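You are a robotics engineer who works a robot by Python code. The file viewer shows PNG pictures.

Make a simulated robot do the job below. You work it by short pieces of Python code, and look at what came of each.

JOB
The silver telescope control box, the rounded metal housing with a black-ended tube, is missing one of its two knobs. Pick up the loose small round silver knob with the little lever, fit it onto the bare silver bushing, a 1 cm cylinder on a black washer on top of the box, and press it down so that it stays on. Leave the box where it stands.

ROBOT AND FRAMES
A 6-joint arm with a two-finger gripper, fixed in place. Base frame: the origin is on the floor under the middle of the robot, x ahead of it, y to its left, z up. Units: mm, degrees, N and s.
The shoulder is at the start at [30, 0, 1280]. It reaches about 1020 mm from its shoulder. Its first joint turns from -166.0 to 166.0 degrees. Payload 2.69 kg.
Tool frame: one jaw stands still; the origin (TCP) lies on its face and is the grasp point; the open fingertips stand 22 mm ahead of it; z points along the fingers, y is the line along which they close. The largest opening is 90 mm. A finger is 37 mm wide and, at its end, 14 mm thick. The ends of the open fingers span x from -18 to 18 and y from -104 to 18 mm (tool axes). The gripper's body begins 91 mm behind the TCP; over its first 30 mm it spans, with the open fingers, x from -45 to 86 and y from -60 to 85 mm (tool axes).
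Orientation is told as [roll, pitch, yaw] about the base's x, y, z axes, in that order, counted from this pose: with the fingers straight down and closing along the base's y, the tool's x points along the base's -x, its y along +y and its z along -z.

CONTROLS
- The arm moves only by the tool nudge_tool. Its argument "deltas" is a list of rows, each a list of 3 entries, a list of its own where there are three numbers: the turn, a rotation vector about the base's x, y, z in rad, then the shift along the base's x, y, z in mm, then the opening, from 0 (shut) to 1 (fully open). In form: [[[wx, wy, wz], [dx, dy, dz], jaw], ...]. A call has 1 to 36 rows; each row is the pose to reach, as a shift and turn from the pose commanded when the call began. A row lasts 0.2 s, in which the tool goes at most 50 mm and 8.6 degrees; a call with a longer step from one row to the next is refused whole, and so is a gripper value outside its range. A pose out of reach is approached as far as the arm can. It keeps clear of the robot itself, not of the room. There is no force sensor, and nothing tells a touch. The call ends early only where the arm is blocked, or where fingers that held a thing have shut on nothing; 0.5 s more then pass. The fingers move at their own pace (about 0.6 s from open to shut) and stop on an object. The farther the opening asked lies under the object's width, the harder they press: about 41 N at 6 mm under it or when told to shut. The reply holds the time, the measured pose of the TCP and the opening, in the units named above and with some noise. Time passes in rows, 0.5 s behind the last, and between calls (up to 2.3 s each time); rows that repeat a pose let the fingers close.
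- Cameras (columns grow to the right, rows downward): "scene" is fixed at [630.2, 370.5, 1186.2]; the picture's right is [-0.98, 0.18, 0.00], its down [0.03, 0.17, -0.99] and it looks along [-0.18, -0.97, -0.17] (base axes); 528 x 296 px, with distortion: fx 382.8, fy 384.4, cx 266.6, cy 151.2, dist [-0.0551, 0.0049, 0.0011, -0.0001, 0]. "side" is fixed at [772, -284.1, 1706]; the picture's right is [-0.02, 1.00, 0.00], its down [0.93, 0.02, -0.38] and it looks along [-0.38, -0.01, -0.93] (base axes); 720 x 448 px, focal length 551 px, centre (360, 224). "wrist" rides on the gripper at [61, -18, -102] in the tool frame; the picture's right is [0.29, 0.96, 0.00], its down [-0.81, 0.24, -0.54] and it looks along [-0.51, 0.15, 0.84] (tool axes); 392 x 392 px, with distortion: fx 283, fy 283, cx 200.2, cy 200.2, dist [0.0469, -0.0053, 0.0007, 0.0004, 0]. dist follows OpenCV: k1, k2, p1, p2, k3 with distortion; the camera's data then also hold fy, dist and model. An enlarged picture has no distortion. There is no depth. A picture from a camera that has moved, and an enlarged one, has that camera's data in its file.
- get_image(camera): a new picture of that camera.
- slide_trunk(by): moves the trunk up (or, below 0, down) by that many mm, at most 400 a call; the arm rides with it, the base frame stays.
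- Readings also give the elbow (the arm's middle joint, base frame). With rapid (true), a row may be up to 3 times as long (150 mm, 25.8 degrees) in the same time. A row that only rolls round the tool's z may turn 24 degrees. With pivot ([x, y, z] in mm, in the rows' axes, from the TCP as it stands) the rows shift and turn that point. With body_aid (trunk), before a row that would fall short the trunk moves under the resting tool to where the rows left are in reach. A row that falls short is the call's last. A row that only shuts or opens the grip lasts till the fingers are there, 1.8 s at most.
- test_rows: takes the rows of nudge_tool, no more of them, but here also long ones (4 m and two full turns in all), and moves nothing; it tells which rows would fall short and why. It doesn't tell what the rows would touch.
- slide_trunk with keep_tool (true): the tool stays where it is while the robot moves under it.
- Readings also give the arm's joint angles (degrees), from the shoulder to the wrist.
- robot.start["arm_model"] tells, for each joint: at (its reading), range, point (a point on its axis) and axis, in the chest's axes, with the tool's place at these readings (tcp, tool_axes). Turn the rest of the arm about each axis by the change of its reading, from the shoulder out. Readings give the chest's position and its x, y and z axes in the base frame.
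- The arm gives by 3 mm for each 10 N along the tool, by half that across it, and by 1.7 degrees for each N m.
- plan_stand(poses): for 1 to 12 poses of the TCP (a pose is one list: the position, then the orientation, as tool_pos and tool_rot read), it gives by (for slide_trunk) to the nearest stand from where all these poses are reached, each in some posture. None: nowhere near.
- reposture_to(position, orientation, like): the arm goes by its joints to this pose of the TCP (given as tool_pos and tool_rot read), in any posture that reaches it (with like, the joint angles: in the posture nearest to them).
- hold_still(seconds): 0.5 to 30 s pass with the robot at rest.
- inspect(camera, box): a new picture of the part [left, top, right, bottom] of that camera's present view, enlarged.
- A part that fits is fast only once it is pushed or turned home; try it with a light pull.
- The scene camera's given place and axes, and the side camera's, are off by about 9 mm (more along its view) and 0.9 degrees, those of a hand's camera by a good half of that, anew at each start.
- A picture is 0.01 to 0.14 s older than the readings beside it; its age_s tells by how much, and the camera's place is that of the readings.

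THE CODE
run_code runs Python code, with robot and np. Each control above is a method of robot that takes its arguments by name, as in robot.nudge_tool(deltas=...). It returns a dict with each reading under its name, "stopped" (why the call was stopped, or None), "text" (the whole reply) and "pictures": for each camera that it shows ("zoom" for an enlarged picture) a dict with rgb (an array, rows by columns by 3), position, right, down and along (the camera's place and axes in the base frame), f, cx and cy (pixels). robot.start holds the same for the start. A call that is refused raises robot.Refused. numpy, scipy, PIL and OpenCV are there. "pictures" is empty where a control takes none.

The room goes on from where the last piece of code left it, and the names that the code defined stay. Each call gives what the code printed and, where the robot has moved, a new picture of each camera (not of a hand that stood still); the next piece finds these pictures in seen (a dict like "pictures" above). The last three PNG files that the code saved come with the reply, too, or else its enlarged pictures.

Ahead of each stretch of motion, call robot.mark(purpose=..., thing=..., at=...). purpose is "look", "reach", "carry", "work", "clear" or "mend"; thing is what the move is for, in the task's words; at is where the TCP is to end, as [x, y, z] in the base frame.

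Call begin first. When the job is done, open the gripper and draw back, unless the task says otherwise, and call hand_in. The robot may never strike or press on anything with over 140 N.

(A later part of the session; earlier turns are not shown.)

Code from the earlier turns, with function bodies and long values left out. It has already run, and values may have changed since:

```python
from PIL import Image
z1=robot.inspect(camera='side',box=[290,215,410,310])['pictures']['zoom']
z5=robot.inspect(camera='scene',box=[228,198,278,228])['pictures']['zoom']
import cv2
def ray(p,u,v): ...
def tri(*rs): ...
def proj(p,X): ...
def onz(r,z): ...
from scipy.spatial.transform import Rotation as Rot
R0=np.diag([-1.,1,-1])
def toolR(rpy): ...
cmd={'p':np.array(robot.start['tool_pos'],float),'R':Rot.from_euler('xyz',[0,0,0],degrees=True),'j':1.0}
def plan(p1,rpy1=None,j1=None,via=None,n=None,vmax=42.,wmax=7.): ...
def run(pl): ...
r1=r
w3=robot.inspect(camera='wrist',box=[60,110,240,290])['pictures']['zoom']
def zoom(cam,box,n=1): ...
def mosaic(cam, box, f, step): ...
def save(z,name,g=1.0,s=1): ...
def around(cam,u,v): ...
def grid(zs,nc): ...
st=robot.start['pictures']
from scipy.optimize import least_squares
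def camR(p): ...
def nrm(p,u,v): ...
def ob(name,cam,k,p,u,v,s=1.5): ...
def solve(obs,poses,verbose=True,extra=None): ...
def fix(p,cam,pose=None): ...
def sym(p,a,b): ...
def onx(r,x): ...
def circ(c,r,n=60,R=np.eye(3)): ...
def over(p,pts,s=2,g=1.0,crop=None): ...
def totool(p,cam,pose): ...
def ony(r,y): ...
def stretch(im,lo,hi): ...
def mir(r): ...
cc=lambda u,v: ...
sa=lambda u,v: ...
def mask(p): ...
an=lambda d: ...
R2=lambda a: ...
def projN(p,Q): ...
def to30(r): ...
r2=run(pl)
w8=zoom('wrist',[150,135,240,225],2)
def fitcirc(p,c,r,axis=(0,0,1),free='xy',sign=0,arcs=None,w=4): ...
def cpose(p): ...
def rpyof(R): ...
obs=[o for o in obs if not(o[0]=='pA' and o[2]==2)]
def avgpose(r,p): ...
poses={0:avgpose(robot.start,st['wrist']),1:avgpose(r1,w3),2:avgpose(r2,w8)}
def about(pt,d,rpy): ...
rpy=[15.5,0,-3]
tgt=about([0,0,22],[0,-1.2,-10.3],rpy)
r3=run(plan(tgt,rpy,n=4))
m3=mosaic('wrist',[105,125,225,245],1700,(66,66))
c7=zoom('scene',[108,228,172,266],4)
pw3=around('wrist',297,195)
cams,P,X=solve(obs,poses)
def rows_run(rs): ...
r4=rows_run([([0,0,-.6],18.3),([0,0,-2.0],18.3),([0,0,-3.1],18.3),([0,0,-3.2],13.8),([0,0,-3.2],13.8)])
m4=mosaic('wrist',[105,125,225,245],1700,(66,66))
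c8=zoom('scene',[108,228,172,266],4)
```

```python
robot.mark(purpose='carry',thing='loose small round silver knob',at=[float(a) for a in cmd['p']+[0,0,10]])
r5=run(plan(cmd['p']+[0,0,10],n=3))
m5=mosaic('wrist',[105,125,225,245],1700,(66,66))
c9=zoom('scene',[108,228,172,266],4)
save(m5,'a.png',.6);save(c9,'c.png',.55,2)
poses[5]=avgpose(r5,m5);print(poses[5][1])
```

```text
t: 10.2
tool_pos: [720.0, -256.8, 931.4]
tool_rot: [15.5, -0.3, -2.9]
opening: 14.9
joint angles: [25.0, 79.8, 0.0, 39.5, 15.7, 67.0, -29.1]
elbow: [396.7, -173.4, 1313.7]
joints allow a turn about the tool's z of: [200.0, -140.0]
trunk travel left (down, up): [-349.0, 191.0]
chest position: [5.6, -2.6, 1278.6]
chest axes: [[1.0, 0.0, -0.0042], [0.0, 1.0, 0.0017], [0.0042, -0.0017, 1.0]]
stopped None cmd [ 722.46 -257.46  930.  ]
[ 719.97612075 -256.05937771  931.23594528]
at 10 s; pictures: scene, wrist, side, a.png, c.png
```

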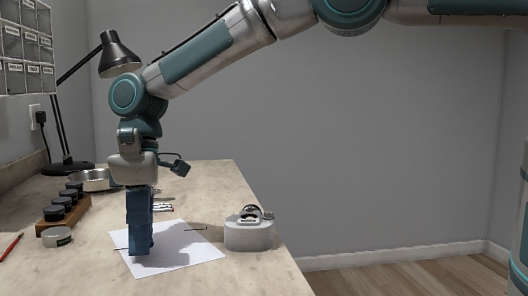

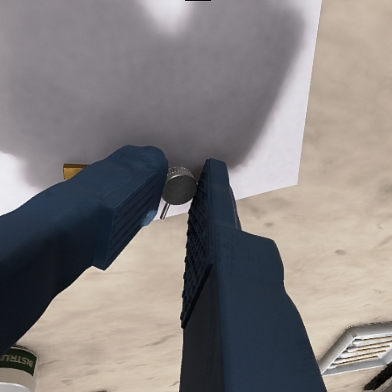

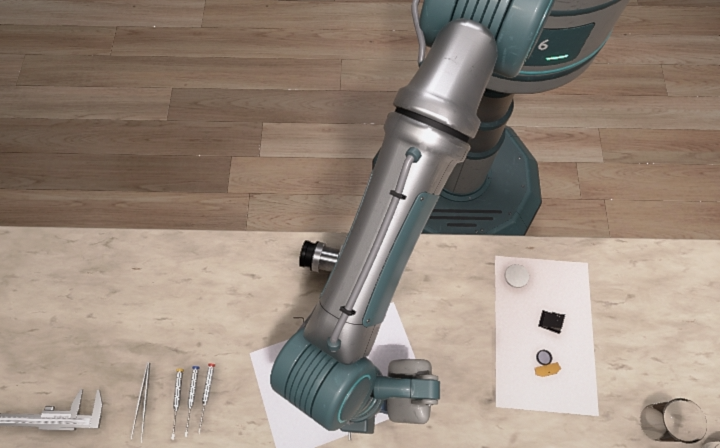

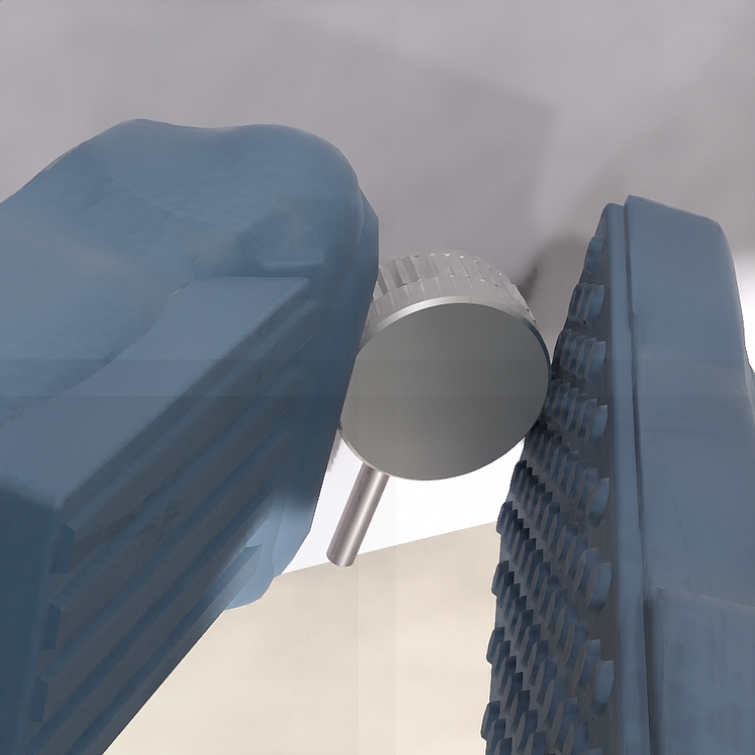

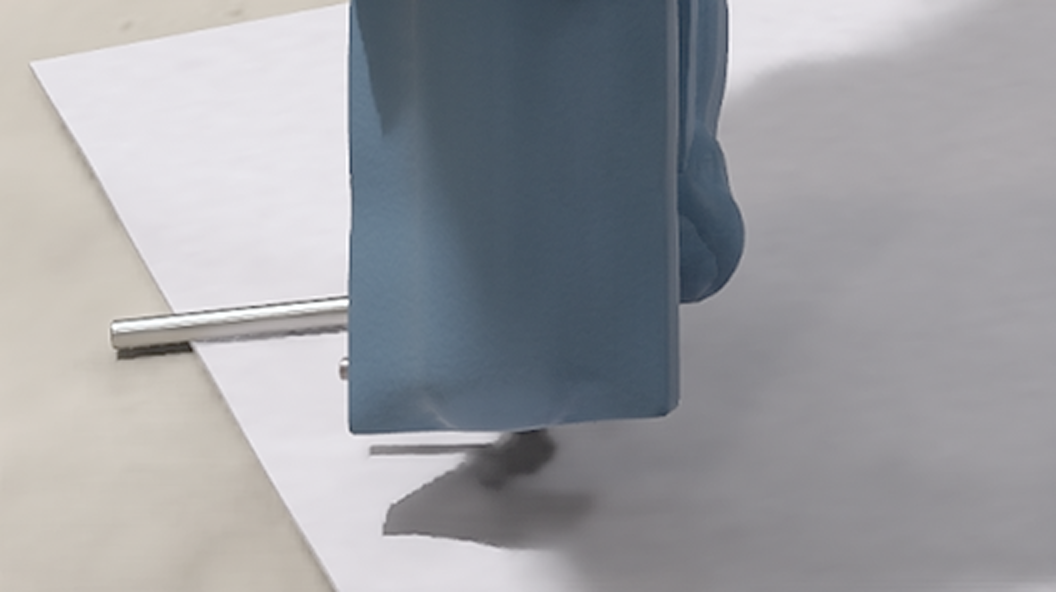

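```python
from scipy.ndimage import map_coordinates
m5t=fix(m5,'wrist')
ob('f-1','scene',5,c9,350/2,434/2,2);ob('f+1','scene',5,c9,669/2,415/2,2)
ob('f-1','scene',4,c8,338/2,510/2,2);ob('f+1','scene',4,c8,657/2,490/2,2)
cams,P,X=solve(obs,poses,verbose=False)
m5t=fix(m5,'wrist')
print('tip4',P[4][1]+P[4][0]@[0,0,22],'paper',X['pA'][2])
K4=onz(ray(fix(m4,'wrist',P[4]),443,389.5),X['knob'][2]);Kt=P[4][0].T@(K4-P[4][1]);print(K4,Kt)
print('lever in tool',tri(ray(m5t,339,560),ray(totool(c9,'scene',P[5]),342/2,369/2)))
rpyB=[15.5,-0.3,81.5];RB=toolR(rpyB)
B=X['bush'];print(B)
tcpF=B+[0,0,1]-RB@Kt;print('final',tcpF)
pts=[]
for x in np.linspace(-16,16,17):
    for y,z in((0,22),(9,22),(18,5),(-22,15),(-36,12)): pts.append(tcpF+RB@[x,y,z])
pts=np.array(pts);print(pts[:5].round(1),pts[-5:].round(1))
Image.fromarray(over(fix(z1,'side'),pts,1)).save('a.png')
Image.fromarray(over(fix(z5,'scene'),list(pts[:5])+circ(B,4.75,24)+circ(B-[0,0,8],4.75,24),2)).save('b.png')
tgt=B+[0,0,7+14]-RB@Kt
pl=plan(tgt,rpyB,via=[[715,-260,1010],[560,-305,1050]],vmax=30)
print(len(pl[0]),robot.test_rows(deltas=pl[0])['text'])
```

```text
tip4 [ 722.83532767 -250.44979517  901.3245384 ] paper 900.4058739053069
[ 721.76563211 -261.29408874  907.22048691] [ 0.51721888 -8.90667976 13.40298303]
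lever in tool (array([-21.56716257, -12.84958492,  18.59148084]), [array([-0.1,  0. , -0.1]), array([ 0.1, -0. ,  0.1])])
[ 527.72602922 -315.25575474  960.17606202]
final [ 522.844615   -314.08424383  976.47428973]
[[ 519.4 -297.3  955.4]
 [ 510.8 -296.   957.8]
 [ 506.7 -295.5  976.6]
 [ 542.2 -300.7  956.2]
 [ 556.4 -302.8  955.4]] [[ 514.7 -328.9  955.2]
 [ 506.1 -327.7  957.6]
 [ 502.  -327.1  976.4]
 [ 537.5 -332.3  956.1]
 [ 551.6 -334.5  955.2]]
19 every row is in reach
at 10 s; pictures: scene, wrist, side, a.png, b.png
```

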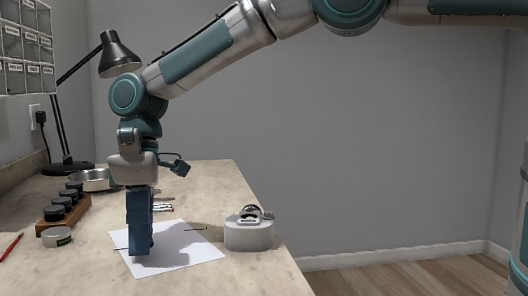

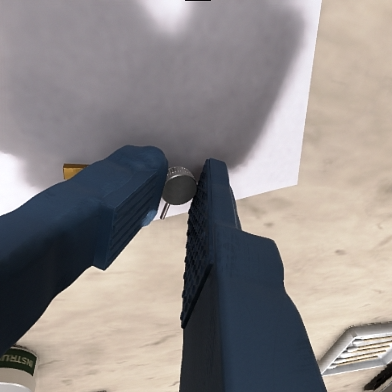

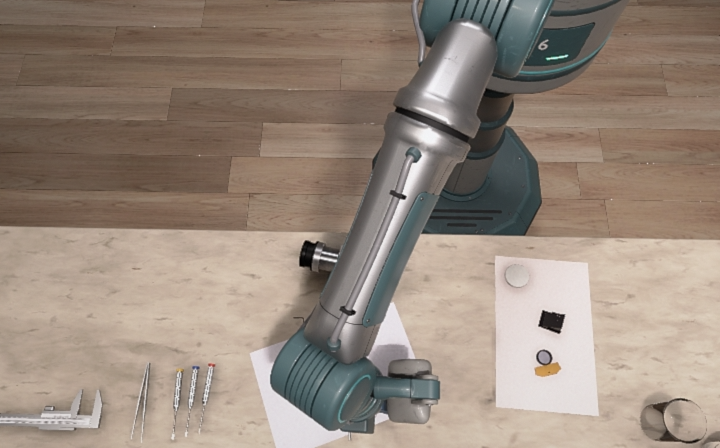

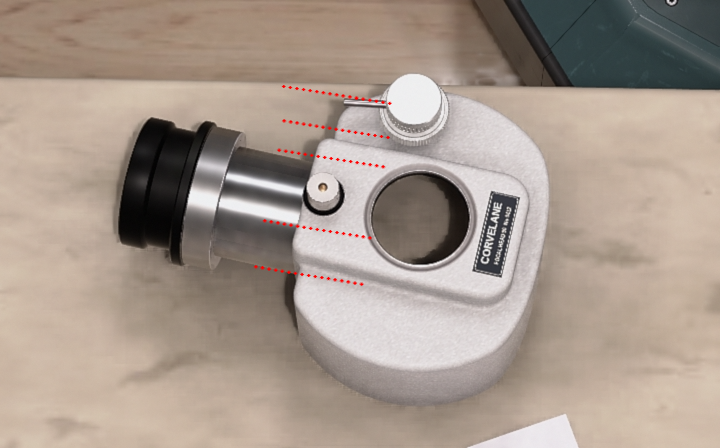

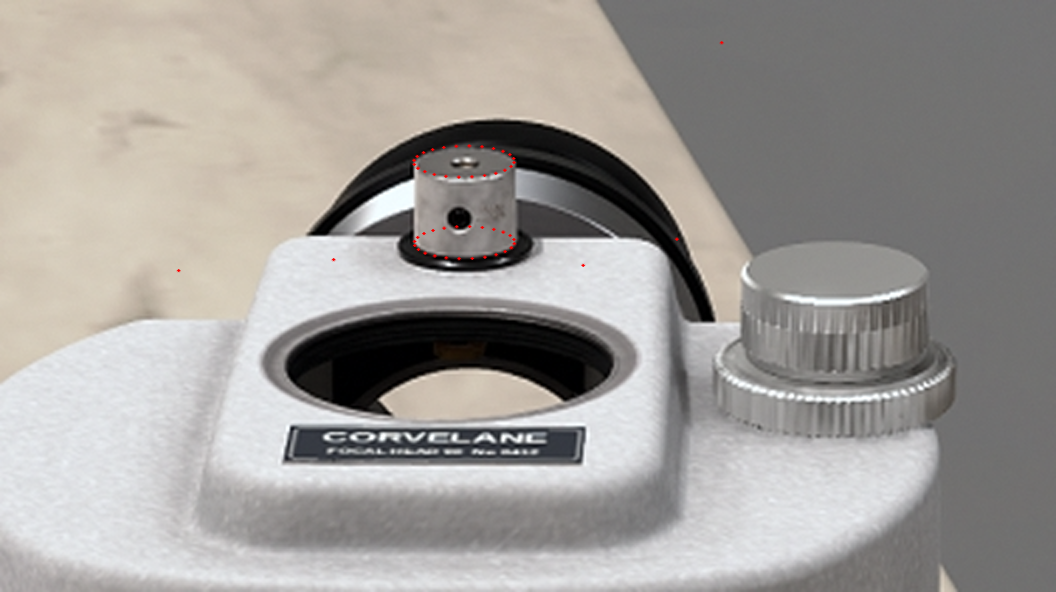

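```python
tgt=B+[0,0,7+16]-RB@Kt
robot.mark(purpose='carry',thing='loose small round silver knob',at=[float(a) for a in tgt])
r6=run(plan(tgt,rpyB,via=[[715,-260,1010],[550,-308,1050]],vmax=30))
m6=mosaic('wrist',[125,105,245,225],1700,(66,66))
c10=zoom('scene',[222,183,286,219],4)
save(m6,'a.png',.7);save(c10,'c.png',.7,2)
poses[6]=avgpose(r6,m6);print(poses[6][1])
```

```text
t: 14.7
tool_pos: [520.0, -312.7, 1000.6]
tool_rot: [15.5, -0.1, 81.4]
opening: 14.9
joint angles: [30.3, 54.8, 0.0, 82.6, -6.6, 57.1, -107.3]
elbow: [336.3, -180.5, 1484.2]
joints allow a turn about the tool's z of: [280.0, -60.0]
trunk travel left (down, up): [-349.0, 191.0]
chest position: [5.1, -2.4, 1280.0]
chest axes: [[1.0, 0.0, -0.0034], [0.0, 1.0, 0.0018], [0.0034, -0.0018, 1.0]]
stopped None cmd [ 522.84 -314.08  998.47]
[ 520.37444228 -312.50598252 1000.09793233]
at 15 s; pictures: scene, wrist, side, a.png, c.png
```

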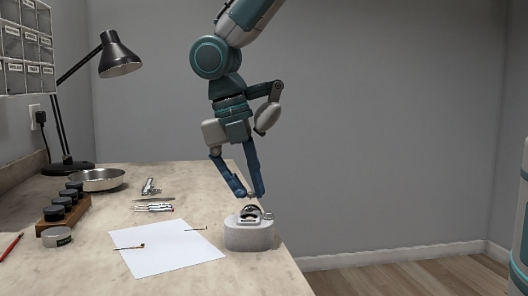

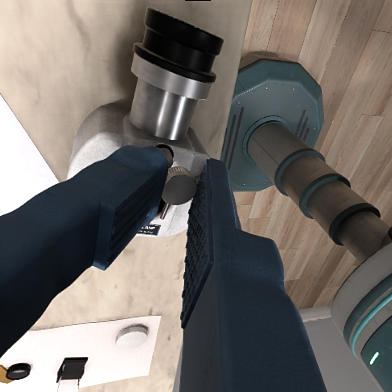

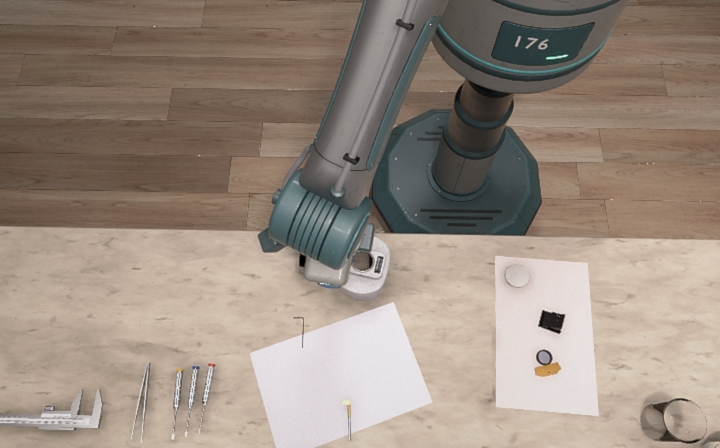

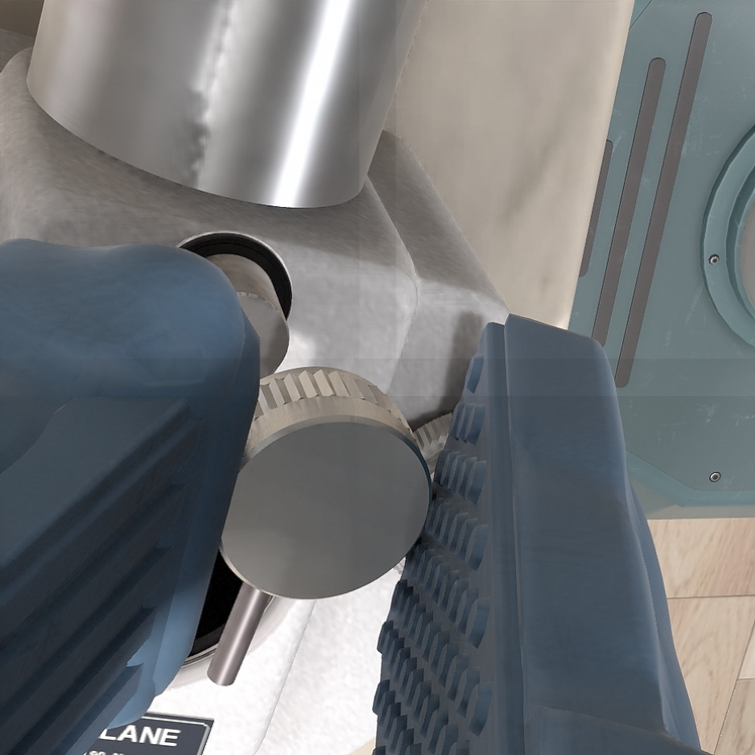

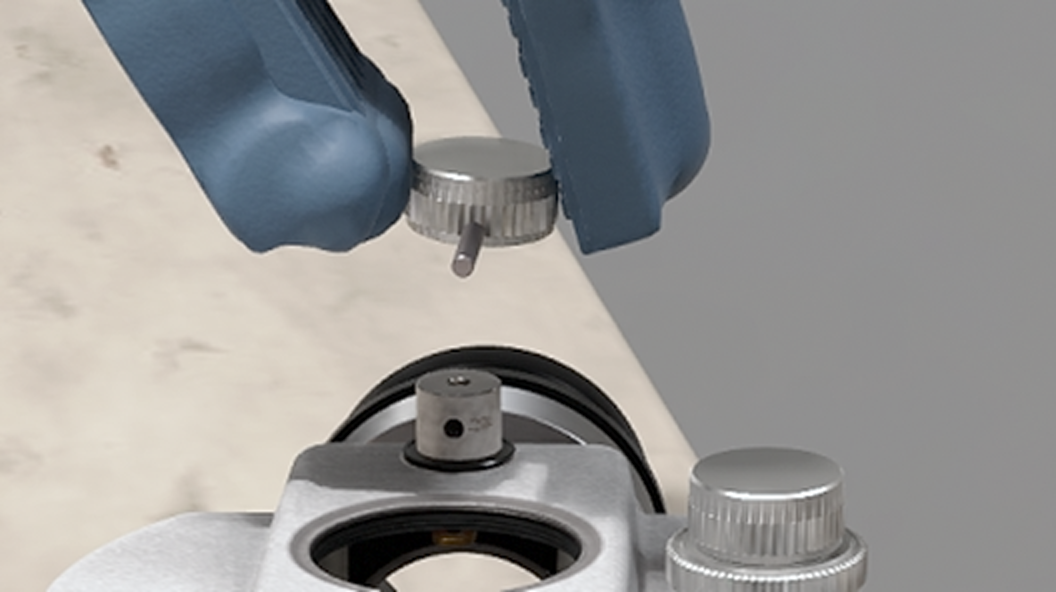

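```python
c11=zoom('scene',[238,186,266,202],8)
w9=zoom('wrist',[148,136,184,172],6)
w10=zoom('wrist',[154,160,204,210],6)
save(c11,'a.png',.8,2);save(w9,'b.png',.7,2);save(w10,'c.png',.7,2)
print(c11['f'],w9['f'],w10['f'])
```

```text
5761.3 3084.8 2220.4
at 15 s; pictures: a.png, b.png, c.png
```

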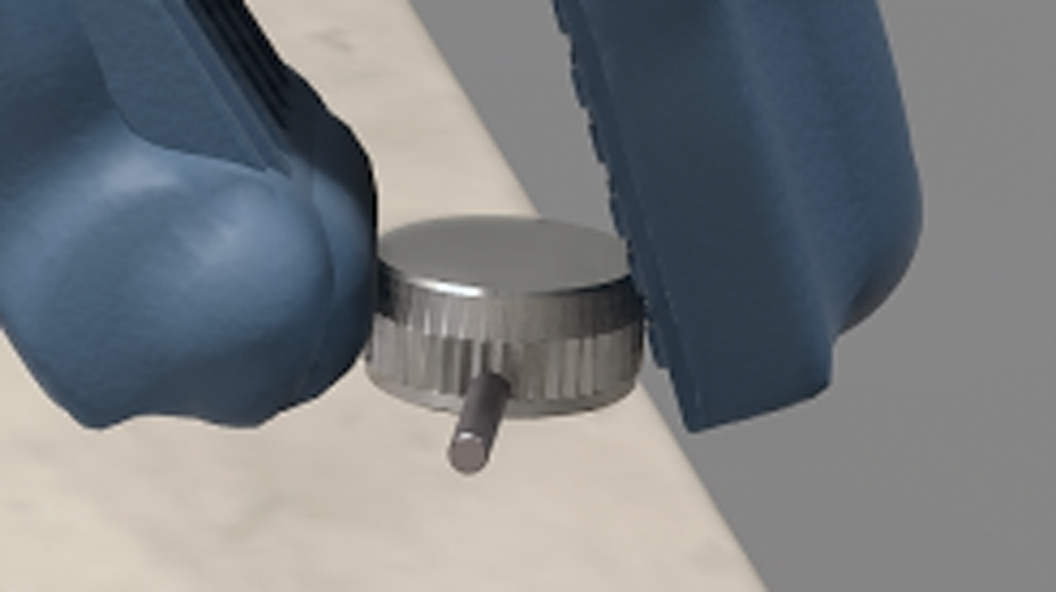

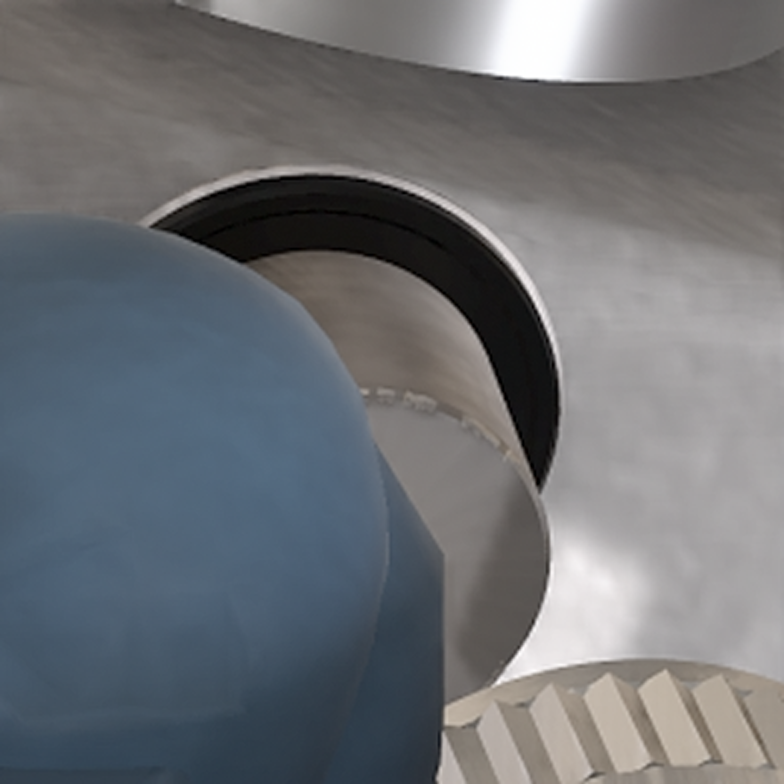

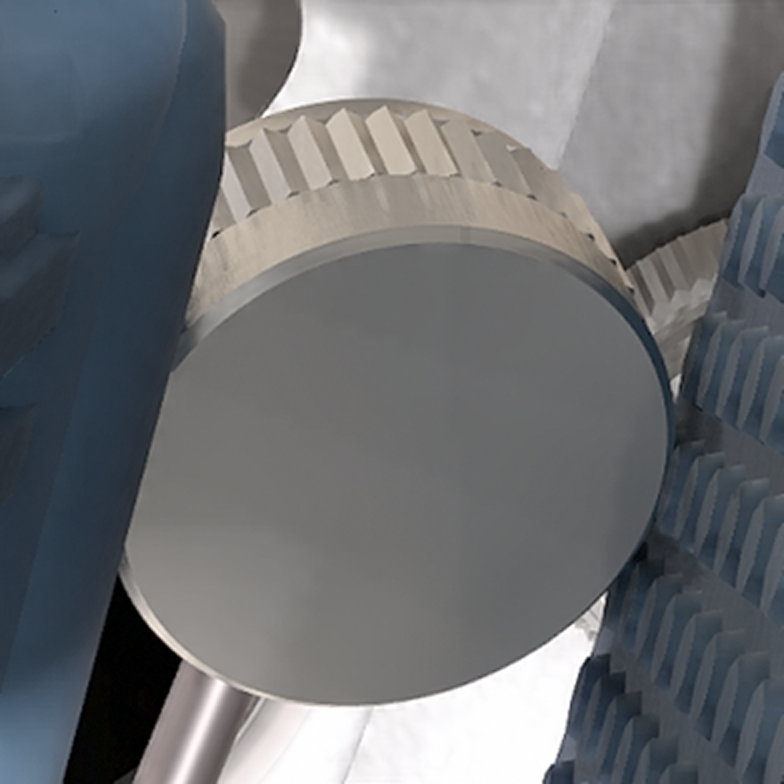

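```python
def cres(p,uv,c,r,ax=(0,0,1)):
    ax=np.array(ax,float);ax/=np.linalg.norm(ax)
    e1=np.cross(ax,[0,1,0]);e1/=np.linalg.norm(e1);e2=np.cross(ax,e1)
    t=np.linspace(0,2*np.pi,720,endpoint=False)
    Q=np.array(c)+r*(np.outer(np.cos(t),e1)+np.outer(np.sin(t),e2))
    E=np.stack(projN(p,Q),1);cen=E.mean(0);out=[]
    for q in np.array(uv,float):
        i=np.argmin(((E-q)**2).sum(1));T=E[(i+1)%720]-E[i-1];n=np.array([T[1],-T[0]]);n/=np.linalg.norm(n)
        if n@(E[i]-cen)<0:n=-n
        out.append(n@(q-E[i]))
    return np.array(out)*((np.array(c)-p['position'])@p['along'])/p['f']
h=lambda L:np.array(L,float)/2
bt_w=h([(375,402),(420,410),(470,431),(510,462),(540,510),(550,565),(540,618),(520,655),(498,680)])
bb_w=h([(255,261),(290,252),(330,250),(380,259),(425,280),(460,311),(483,346)])
kt_w=h([(445,242),(380,248),(310,268),(240,307),(190,355),(127,545),(150,607),(190,654),(250,689),(360,705),(450,692),(540,650),(600,598),(655,500),(667,430),(650,350),(600,286),(530,252)])
kb_w=h([(230,132),(290,108),(365,98),(440,105),(510,136),(555,172)])
kt_s=h([(395,235),(440,220),(500,215),(560,220),(605,232),(600,281),(550,290),(500,291),(440,285),(400,274)])
kb_s=h([(380,389),(410,403),(440,410),(520,417),(560,415),(600,406),(625,394)])
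def fit6():
    W9=fix(w9,'wrist',P[6]);W10=fix(w10,'wrist',P[6]);S=fix(c11,'scene');S0=fix(c10,'scene')
    def fb(x):
        c=x[:3]
        return np.r_[cres(W9,bt_w,c,x[3]-.1),cres(W9,bb_w,c-[0,0,x[4]],x[3]),2*(proj(S0,c)-[229.5,190.7])*.24,(x[3]-4.8)*1]
    sb=least_squares(fb,np.r_[X['bush'],4.8,7.5],diff_step=1e-6)
    def fk(x):
        c=x[:3];ax=np.array([x[3],x[4],1.]);ax/=np.linalg.norm(ax);cb=c-x[7]*ax
        return np.r_[cres(W10,kt_w,c,x[5],ax),cres(W10,kb_w,cb,x[6],ax),.6*cres(S,kt_s,c,x[5],ax),.6*cres(S,kb_s,cb,x[6],ax),.6*cres(S,h([(365,355),(643,358)]),cb+1*ax,8.5,ax)]
    sk=least_squares(fk,np.r_[P[6][1]+P[6][0]@Kt,0.01,0.01,8.1,8.4,7])
    print('bush',sb.x.round(2),sb.fun.round(2));print('knob',sk.x.round(3),sk.fun.round(2))
    return sb.x,sk.x
xb,xk=fit6()
ob('bush','wrist',6,w9,*proj(fix(w9,'wrist',P[6]),xb[:3]),3)
ob('Tk','wrist',6,w10,*proj(fix(w10,'wrist',P[6]),xk[:3]),2);ob('Tk','scene',6,c11,*proj(fix(c11,'scene'),xk[:3]),2)
ob('f-0','scene',6,c11,688/2,433/2,3);ob('f-1','scene',6,c11,831/2,388/2,3)
ob('Tl','scene',6,c11,468/2,454/2,2);ob('Tl','scene',5,c9,342/2,369/2,2);ob('Tl','wrist',5,m5,339,557,4)
cams,P,X=solve(obs,poses)
xb,xk=fit6()
ax=np.array([xk[3],xk[4],1.]);print('bottom centre minus bush',xk[:3]-xk[7]*ax-xb[:3],'tilt',np.degrees(xk[3:5]))
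print('lever now',P[6][0]@(X['Tl']-X['Tk']),'on table',X['lever']-X['knob'])
```

```text
Traceback (most recent call last):
  File "code24", line 32, in <module>
    xb,xk=fit6()
          ~~~~^^
  File "code24", line 21, in fit6
    W9=fix(w9,'wrist',P[6]);W10=fix(w10,'wrist',P[6]);S=fix(c11,'scene');S0=fix(c10,'scene')
                      ~^^^
KeyError: 6
at 15 s; pictures: none, as the robot has not moved
```

```python
ob('f-0','scene',6,c11,688/2,433/2,3);ob('f-1','scene',6,c11,831/2,388/2,3)
cams,P,X=solve(obs,poses,verbose=False)
xb,xk=fit6()
ob('bush','wrist',6,w9,*proj(fix(w9,'wrist',P[6]),xb[:3]),3)
ob('Tk','wrist',6,w10,*proj(fix(w10,'wrist',P[6]),xk[:3]),2);ob('Tk','scene',6,c11,*proj(fix(c11,'scene'),xk[:3]),2)
ob('Tl','scene',6,c11,468/2,454/2,2);ob('Tl','scene',5,c9,342/2,369/2,2);ob('Tl','wrist',5,m5,339,557,4)
cams,P,X=solve(obs,poses)
xb,xk=fit6()
ax=np.array([xk[3],xk[4],1.]);print('bottom centre minus bush',xk[:3]-xk[7]*ax-xb[:3],'tilt',np.degrees(xk[3:5]))
print('lever now',P[6][0]@(X['Tl']-X['Tk']),'on table',X['lever']-X['knob'])
```

```text
bush [ 527.75 -314.34  959.98    4.76    8.07] [ 0.01 -0.03 -0.04 -0.01  0.01  0.01  0.01 -0.01 -0.05 -0.04 -0.01  0.01  0.02  0.03  0.02  0.03  0.01 -0.   -0.04]
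knob [ 524.826 -313.936  986.164   -0.039    0.011    8.177    8.314    7.845] [-0.03 -0.04 -0.02 -0.03 -0.1  -0.03  0.01  0.06  0.07 -0.01  0.03  0.02 -0.02 -0.13 -0.08  0.05  0.16  0.09  0.    0.04  0.01  0.03 -0.04 -0.01
 -0.14 -0.    0.06  0.05 -0.02 -0.08 -0.01  0.01  0.05  0.06  0.    0.03  0.02  0.04  0.04 -0.03 -0.1   0.04  0.11]
cost 50.01485082876584 dof 87
[[ 3.2 15.6  1.3 -4.7  4.6  6.4]
 [-6.4  2.8  2.7 -1.3  4.8  5.3]
 [ 3.8 -5.8 -1.7  3.  -6.2 -0.4]] [[2.1 2.4 1.6 1.8 1.6 0.9]
 [5.1 4.6 1.5 3.5 4.  1.5]
 [2.2 2.2 3.  0.5 0.5 1. ]] [ 0.07  0.28  0.34 -0.06]
[[-0.03  0.02 -0.32 -0.11  0.03 -0.17]
 [ 0.16 -0.02  0.17 -0.13  0.05  0.22]
 [-0.45  0.01 -0.1   0.01 -0.02 -0.56]
 [ 0.1   0.01  0.24 -0.03 -0.07  0.61]
 [-0.03  0.08  0.06 -0.24  0.05 -0.19]
 [ 0.04 -0.07  0.02  0.39  0.19 -0.29]
 [ 0.04 -0.04 -0.03  0.1  -0.23  0.39]]
Tk [ 0.52 -8.13 12.68] [0.28 0.34 0.48]
Tl [-21.19 -12.35  18.15] [0.35 0.37 0.46]
bush [ 527.77 -314.46  960.06] [0.26 0.34 0.5 ]
hex [ 649.97 -370.02  900.51] [0.39 0.53 0.76]
jar [ 879.71 -348.37  922.64] [1.31 2.04 1.34]
k2 [ 497.56 -287.87  956.1 ] [0.35 0.52 0.54]
knob [ 722.02 -263.12  907.3 ] [0.24 0.35 0.5 ]
lever [ 743.59 -266.07  901.34] [0.27 0.39 0.52]
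pA [ 721.46 -185.82  900.53] [0.3  0.49 0.5 ]
pB [ 581.14 -237.77  900.52] [0.48 1.   0.51]
pC [ 658.04 -444.58  900.53] [0.46 0.56 0.51]
red [ 676.35 -495.16  904.07] [0.58 0.71 1.03]
yel [ 684.34 -538.83  904.6 ] [0.64 0.8  1.11]
[('f+0', 'wrist', 1, [0.4, -1.8])]
bush [ 527.71 -314.39  959.94    4.75    8.12] [ 0.02 -0.03 -0.04 -0.01 -0.    0.01  0.01 -0.01 -0.04 -0.03 -0.    0.01  0.01  0.02  0.02  0.02  0.    0.   -0.05]
knob [ 524.793 -313.923  986.143   -0.04     0.01     8.205    8.366    7.832] [-0.03 -0.05 -0.02 -0.03 -0.09 -0.03  0.02  0.06  0.07 -0.01  0.03  0.02 -0.02 -0.13 -0.08  0.05  0.16  0.09  0.01  0.05  0.01  0.03 -0.04 -0.02
 -0.15 -0.    0.06  0.05 -0.02 -0.08 -0.01  0.02  0.05  0.05 -0.01  0.02  0.02  0.04  0.04 -0.03 -0.11  0.04  0.11]
bottom centre minus bush [-2.6076719   0.38176789 18.36563502] tilt [-2.26943431  0.59470213]
lever now [ 5.821623   21.08436222 -6.37168348] on table [21.56690938 -2.94729617 -5.95897231]
at 15 s; pictures: none, as the robot has not moved
```

```python
B=xb[:3].copy()
Kbt=P[6][0].T@(xk[:3]-xk[7]*ax/np.linalg.norm(ax)-P[6][1]);Ktt=P[6][0].T@(xk[:3]-P[6][1]);Kax=P[6][0].T@ax/np.linalg.norm(ax)
Rn=Rot.from_rotvec(np.radians([0.9,2.1,0]))*cmd['R'];rpy=Rn.as_euler('xyz',degrees=True);print(rpy)
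tgt=about(Kbt,[2.3,-0.3,-12.0],rpy)
robot.mark(purpose='carry',thing='loose small round silver knob',at=[float(a) for a in tgt])
r7=run(plan(tgt,rpy,n=5))
def shots():
    return dict(S=zoom('scene',[222,183,286,219],4),S2=zoom('scene',[236,193,266,215],6),W=zoom('wrist',[150,140,210,200],4),Wf=robot.get_image(camera='wrist')['pictures']['wrist'])
Wf6=seen['wrist']
d7=shots();poses[7]=avgpose(r7,d7['W']);print(poses[7][1])
save(d7['S'],'a.png',.8,2);save(d7['S2'],'b.png',.8,2);save(d7['W'],'c.png',.7,2)
```

```text
[17.71018448 -0.87934761 81.47725063]
t: 16.0
tool_pos: [525.5, -313.3, 987.5]
tool_rot: [17.7, -0.8, 81.3]
opening: 14.9
joint angles: [30.1, 57.7, 0.0, 79.0, -6.5, 60.1, -107.4]
elbow: [346.9, -182.9, 1463.9]
joints allow a turn about the tool's z of: [280.0, -60.0]
trunk travel left (down, up): [-349.0, 191.0]
chest position: [5.2, -2.4, 1280.0]
chest axes: [[1.0, 0.0, -0.0035], [0.0, 1.0, 0.0018], [0.0035, -0.0018, 1.0]]
stopped None cmd [ 525.96 -314.73  986.65]
[ 524.54948433 -313.3701733   988.07046825]
at 16 s; pictures: scene, wrist, side, a.png, b.png, c.png
```

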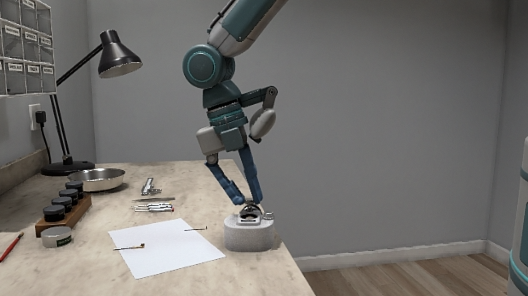

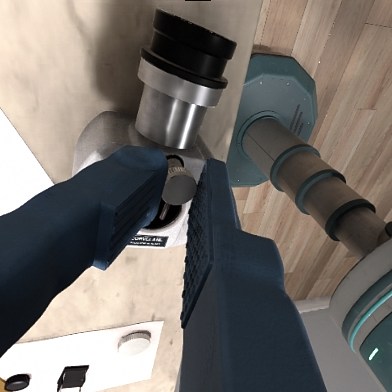

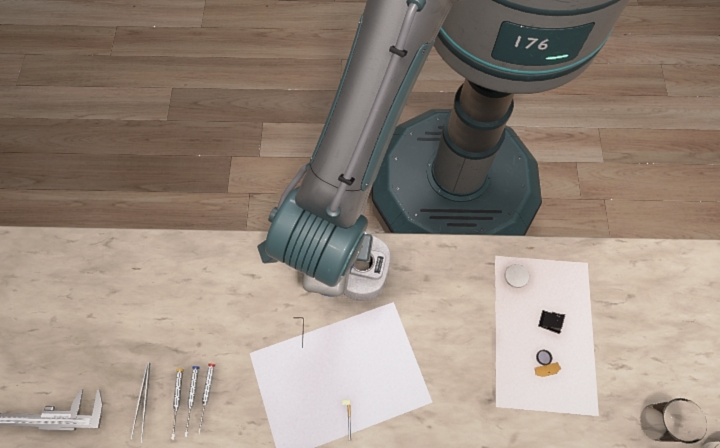

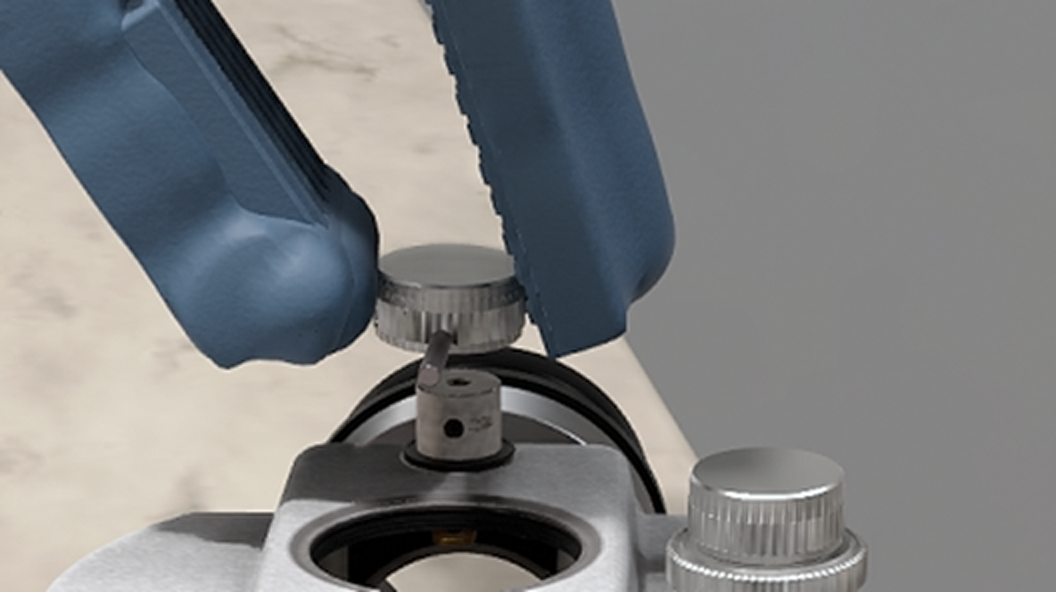

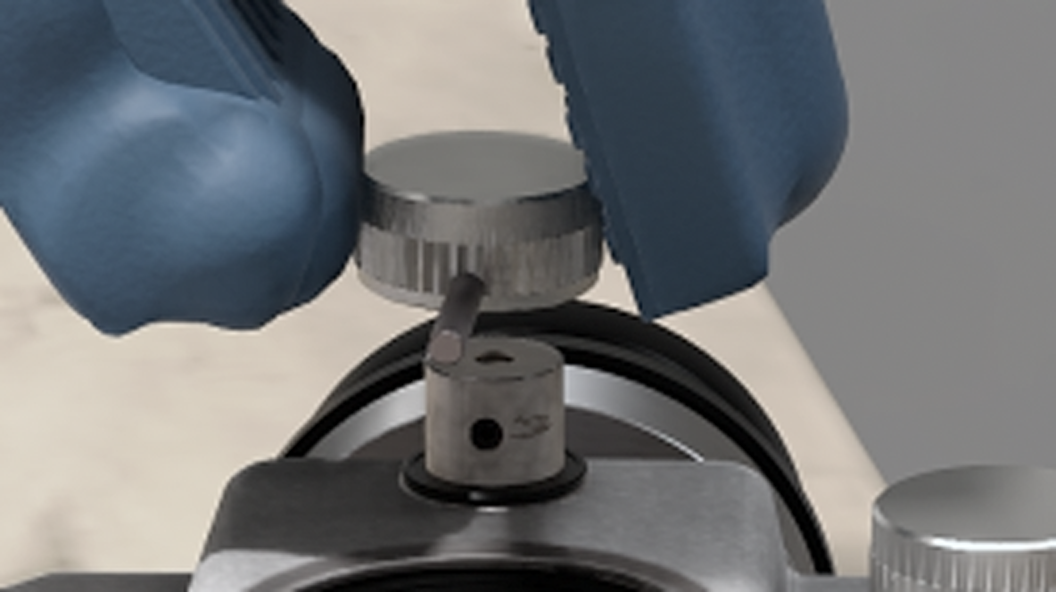

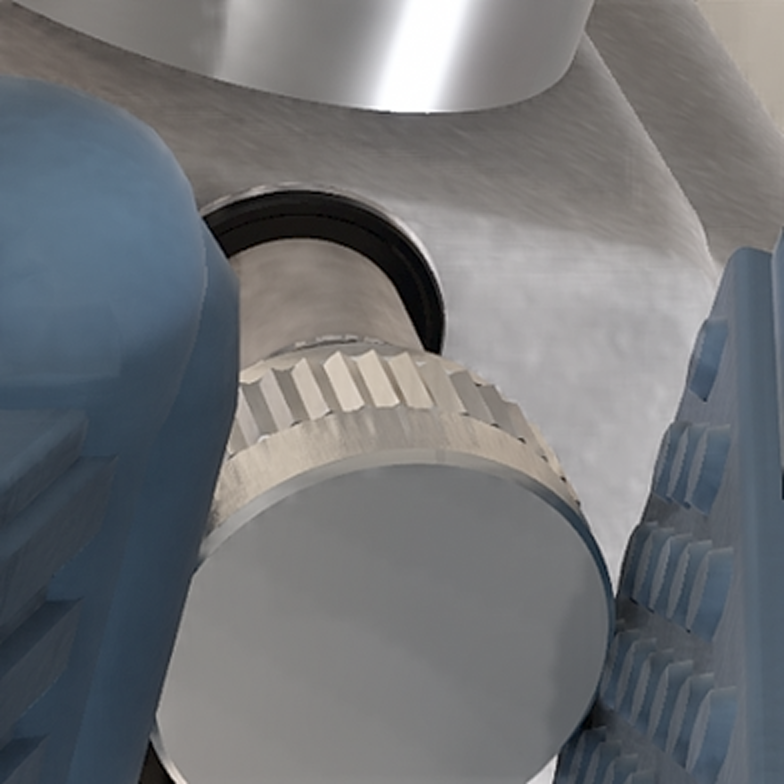

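```python
def edges(p,c,r,ax,angs,sign,w=8,thr=4):
    ax=np.array(ax,float);ax/=np.linalg.norm(ax)
    e1=np.cross([0,1,0],ax);e1/=np.linalg.norm(e1);e2=np.cross(ax,e1)
    g=cv2.GaussianBlur(np.asarray(p['rgb'],float)[...,0],(0,0),.8);out=[]
    for a in np.radians(angs):
        pt=lambda a:proj(p,c+r*(np.cos(a)*e1+np.sin(a)*e2))
        q=pt(a);T=pt(a+.01)-pt(a-.01);n=np.array([T[1],-T[0]]);n/=np.linalg.norm(n)
        if n@(q-proj(p,c))<0:n=-n
        s=np.arange(-w,w,.1);v=map_coordinates(g,[q[1]+s*n[1]-.5,q[0]+s*n[0]-.5],order=3)
        d=sign*np.gradient(v,.1);i=np.argmax(d)
        if d[i]>thr and 0<i<len(s)-1: out.append(q+s[i]*n)
    return np.array(out)
Bb=B-[0,0,xb[4]]
e6=edges(fix(w9,'wrist',P[6]),Bb,4.75,[0,0,1],range(-140,-40,8),-1);print('check',cres(fix(w9,'wrist',P[6]),e6,Bb,4.75).round(2))
def locate(d,pose,sL,sR,sTop,wTop,show=True):
    R=pose[0];S=fix(d['S2'],'scene');ax=R@Kax
    def f0(t):
        return np.r_[cres(S,h([sL,sR]),t+R@Kbt+ax,8.6,ax),cres(S,h([sTop]),t+R@Ktt,xk[5],ax),cres(fix(d['W'],'wrist',(R,t)),h([wTop]),Bb,4.75)]
    t=least_squares(f0,pose[1],diff_step=1e-6).x
    ew=edges(fix(d['W'],'wrist',(R,t)),Bb,4.75,[0,0,1],range(-130,-35,6),-1,5)
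    es=edges(S,t+R@Ktt,xk[5],ax,range(-140,-55,8),1,4,2)
    def f1(t):
        return np.r_[2*cres(S,h([sL,sR]),t+R@Kbt+ax,8.6,ax),cres(S,es,t+R@Ktt,xk[5],ax) if len(es) else cres(S,h([sTop]),t+R@Ktt,xk[5],ax),cres(fix(d['W'],'wrist',(R,t)),ew,Bb,4.75)]
    s=least_squares(f1,t,diff_step=1e-6,loss='soft_l1',f_scale=.1);print(s.fun.round(2))
    print('manual',(t+R@Kbt-B).round(2));t=s.x
    print('tcp',t.round(2),'minus cmd',(t-cmd['p']).round(2),'knob bottom - bush top',(t+R@Kbt-B).round(2),'tilt',np.degrees(ax[:2]).round(1))
    if show:
        Rk=Rot.align_vectors([ax],[[0,0,1]])[0].as_matrix()
        pts=circ(t+R@Ktt,xk[5],30,Rk)+circ(t+R@Kbt,xk[6],30,Rk)+circ(B,4.7,20)+circ(Bb,4.75,20)
        Image.fromarray(over(S,pts+[t+R@X['Tl']],2,.8)).save('a.png');Image.fromarray(over(fix(d['W'],'wrist',(R,t)),pts,2,.8)).save('b.png')
    return t
t7=locate(d7,poses[7],(356,258),(602,258),(478,130),(305,237))
```

```text
check [-0.   -0.01 -0.02 -0.02 -0.02 -0.02 -0.03 -0.03 -0.01 -0.01]
[-0.28 -0.1  -0.03 -0.01 -0.05  0.01 -0.   -0.    0.02  0.06  0.02  0.06  0.01  0.01 -0.   -0.   -0.    0.01 -0.    0.   -0.   -0.   -0.    0.
  0.    0.  ]
manual [1.17 0.23 6.  ]
tcp [ 525.06 -313.33  988.27] minus cmd [-0.9   1.4   1.63] knob bottom - bush top [1.21 0.16 5.99] tilt [-0.3 -0.4]
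at 16 s; pictures: a.png, b.png
```

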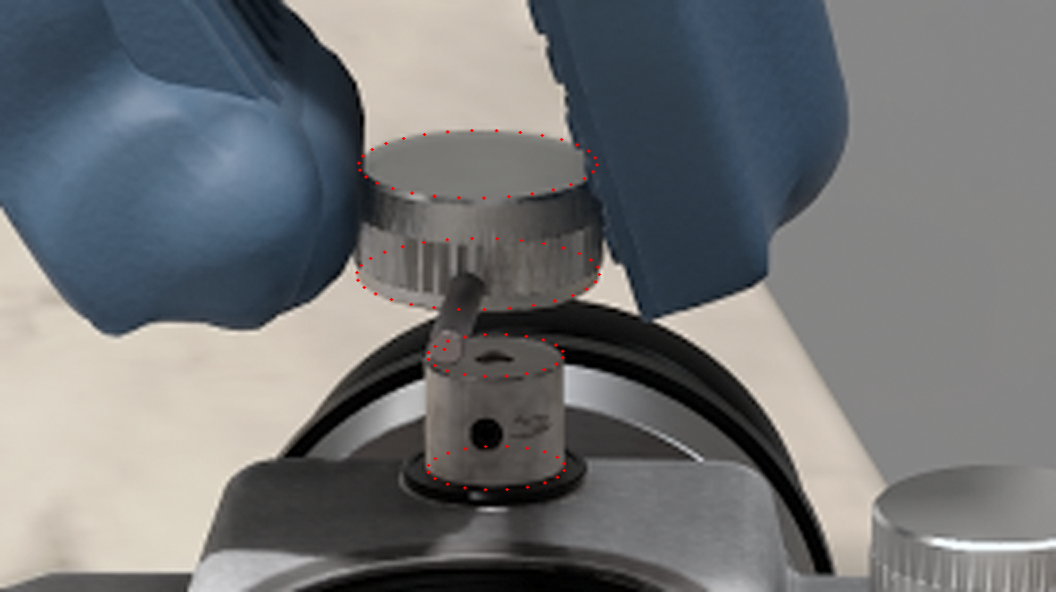

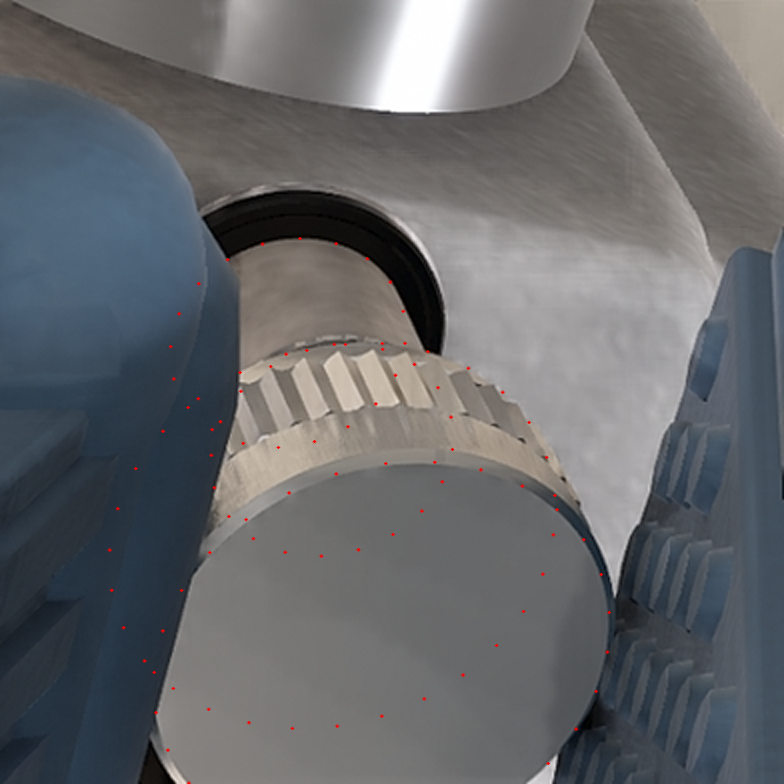

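```python
tgt=cmd['p']+[-1.1,-0.3,-4.5]
robot.mark(purpose='carry',thing='loose small round silver knob',at=[float(a) for a in tgt])
r8=run(plan(tgt,n=3))
d8=shots();poses[8]=avgpose(r8,d8['W']);print(poses[8][1])
save(d8['S2'],'b.png',.8,2);save(d8['W'],'c.png',.7,2)
```

```text
t: 16.8
tool_pos: [525.0, -313.0, 984.2]
tool_rot: [17.6, -0.8, 81.3]
opening: 14.9
joint angles: [30.1, 58.0, 0.0, 79.1, -6.5, 59.6, -107.4]
elbow: [346.1, -183.4, 1461.7]
joints allow a turn about the tool's z of: [280.0, -60.0]
trunk travel left (down, up): [-349.0, 191.0]
chest position: [5.2, -2.4, 1280.0]
chest axes: [[1.0, 0.0, -0.0035], [0.0, 1.0, 0.0018], [0.0035, -0.0018, 1.0]]
stopped None cmd [ 524.86 -315.03  982.15]
[ 524.97306453 -313.18582062  984.12452869]
at 17 s; pictures: scene, wrist, side, b.png, c.png
```

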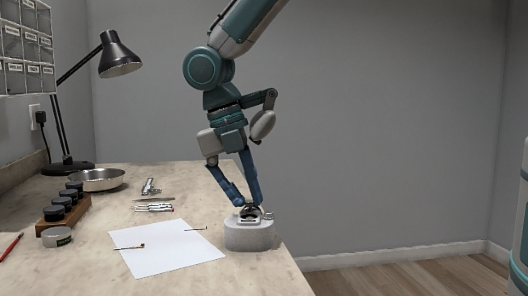

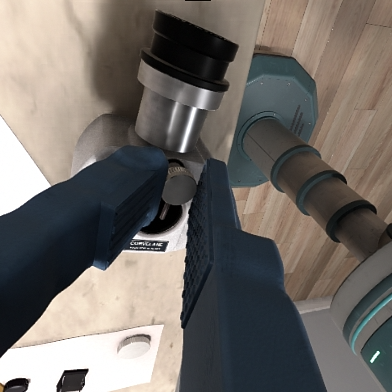

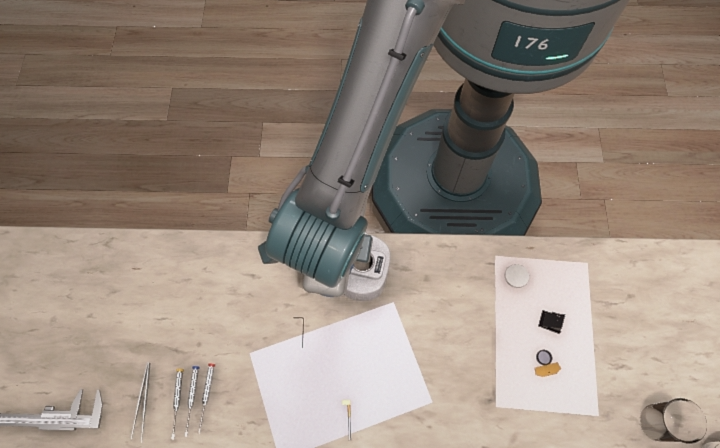

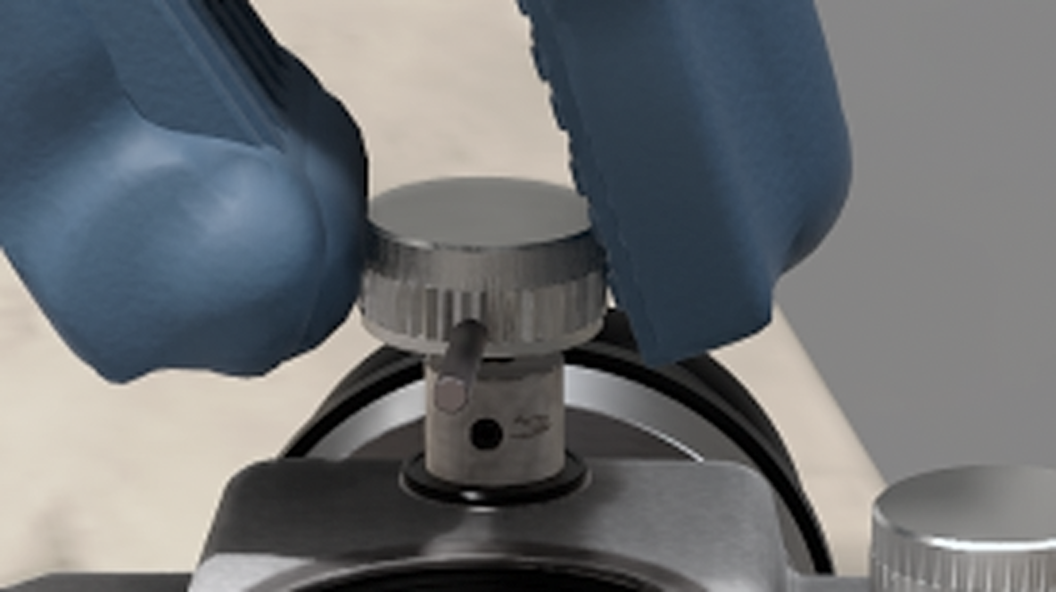

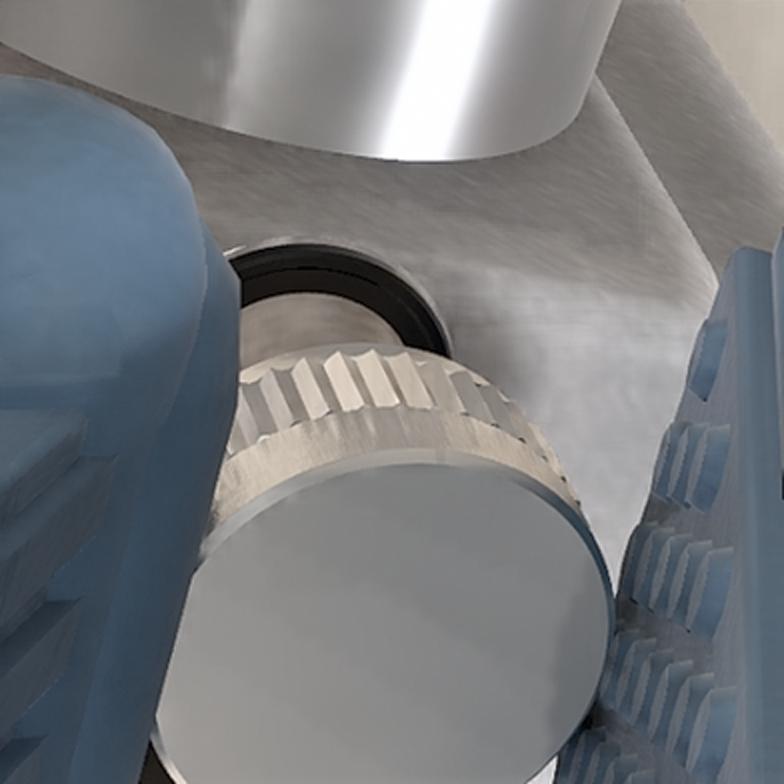

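```python
t8=locate(d8,poses[8],(360,305),(607,305),(483,176),(305,292))
print(t8-t7)
am=robot.start['arm_model']
def fk(q):
    R=np.eye(3);t=np.zeros(3)
    for i in range(7):
        a=np.array(am['axis'][i]);
        if np.linalg.norm(a)<.5: continue
        Ri=Rot.from_rotvec(a/np.linalg.norm(a)*np.radians(q[i]-am['at'][i])).as_matrix();p=np.array(am['point'][i])
        t=t+R@(p-Ri@p);R=R@Ri
    return R@np.array(am['tool_axes']).T,R@np.array(am['tcp'])+t
q=np.array(r8['joint angles']);idx=[0,1,3,4,5,6];J=[]
Rq,tq=fk(q)
for i in idx:
    q2=q.copy();q2[i]+=.01;R_,t_=fk(q2)
    J.append(np.r_[(t_+R_@Kbt-tq-Rq@Kbt),np.degrees(Rot.from_matrix(R_@Rq.T).as_rotvec())]/.01)
J=np.array(J).T;print(J.round(2))
print('cmd dq',np.linalg.solve(J,[-1.1,-.3,-4.5,0,0,0]).round(3))
dr=np.degrees(Rot.from_matrix(poses[8][0]@poses[7][0].T).as_rotvec());print(dr)
print('act dq',np.linalg.solve(J,np.r_[t8-t7,dr]).round(3))
print('down dq',np.linalg.solve(J,[0,0,-1,0,0,0]).round(3))
```

```text
[-0.11 -0.13 -0.04 -0.03 -0.06 -0.02 -0.   -0.01  0.01  0.05  0.01  0.07  0.04 -0.02 -0.02 -0.01 -0.01 -0.   -0.01 -0.01 -0.    0.01  0.01  0.02
  0.04  0.01]
manual [ 0.79 -0.28  2.54]
tcp [ 524.62 -313.81  984.78] minus cmd [-0.24  1.23  2.63] knob bottom - bush top [ 0.78 -0.3   2.49] tilt [-0.3 -0.4]
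[-0.44457557 -0.4760268  -3.49512004]
[[ -5.46  -4.74  -7.49   1.65  -3.91  -0.04]
 [ -8.64   2.74   4.34   3.41   1.95  -0.18]
 [  0.01 -10.23  -3.87  -0.27   1.12   0.  ]
 [  0.     0.5    0.5    0.59   0.43  -0.29]
 [ -0.     0.87   0.87  -0.34   0.9    0.06]
 [ -1.    -0.    -0.    -0.73  -0.08  -0.95]]
cmd dq [ 0.071  0.356  0.094 -0.054 -0.453  0.003]
[ 0.03748818 -0.04987758 -0.01961463]
act dq [ 0.08   0.315 -0.025  0.023 -0.322 -0.054]
down dq [-0.     0.1   -0.026 -0.005 -0.073  0.01 ]
at 17 s; pictures: a.png, b.png
```

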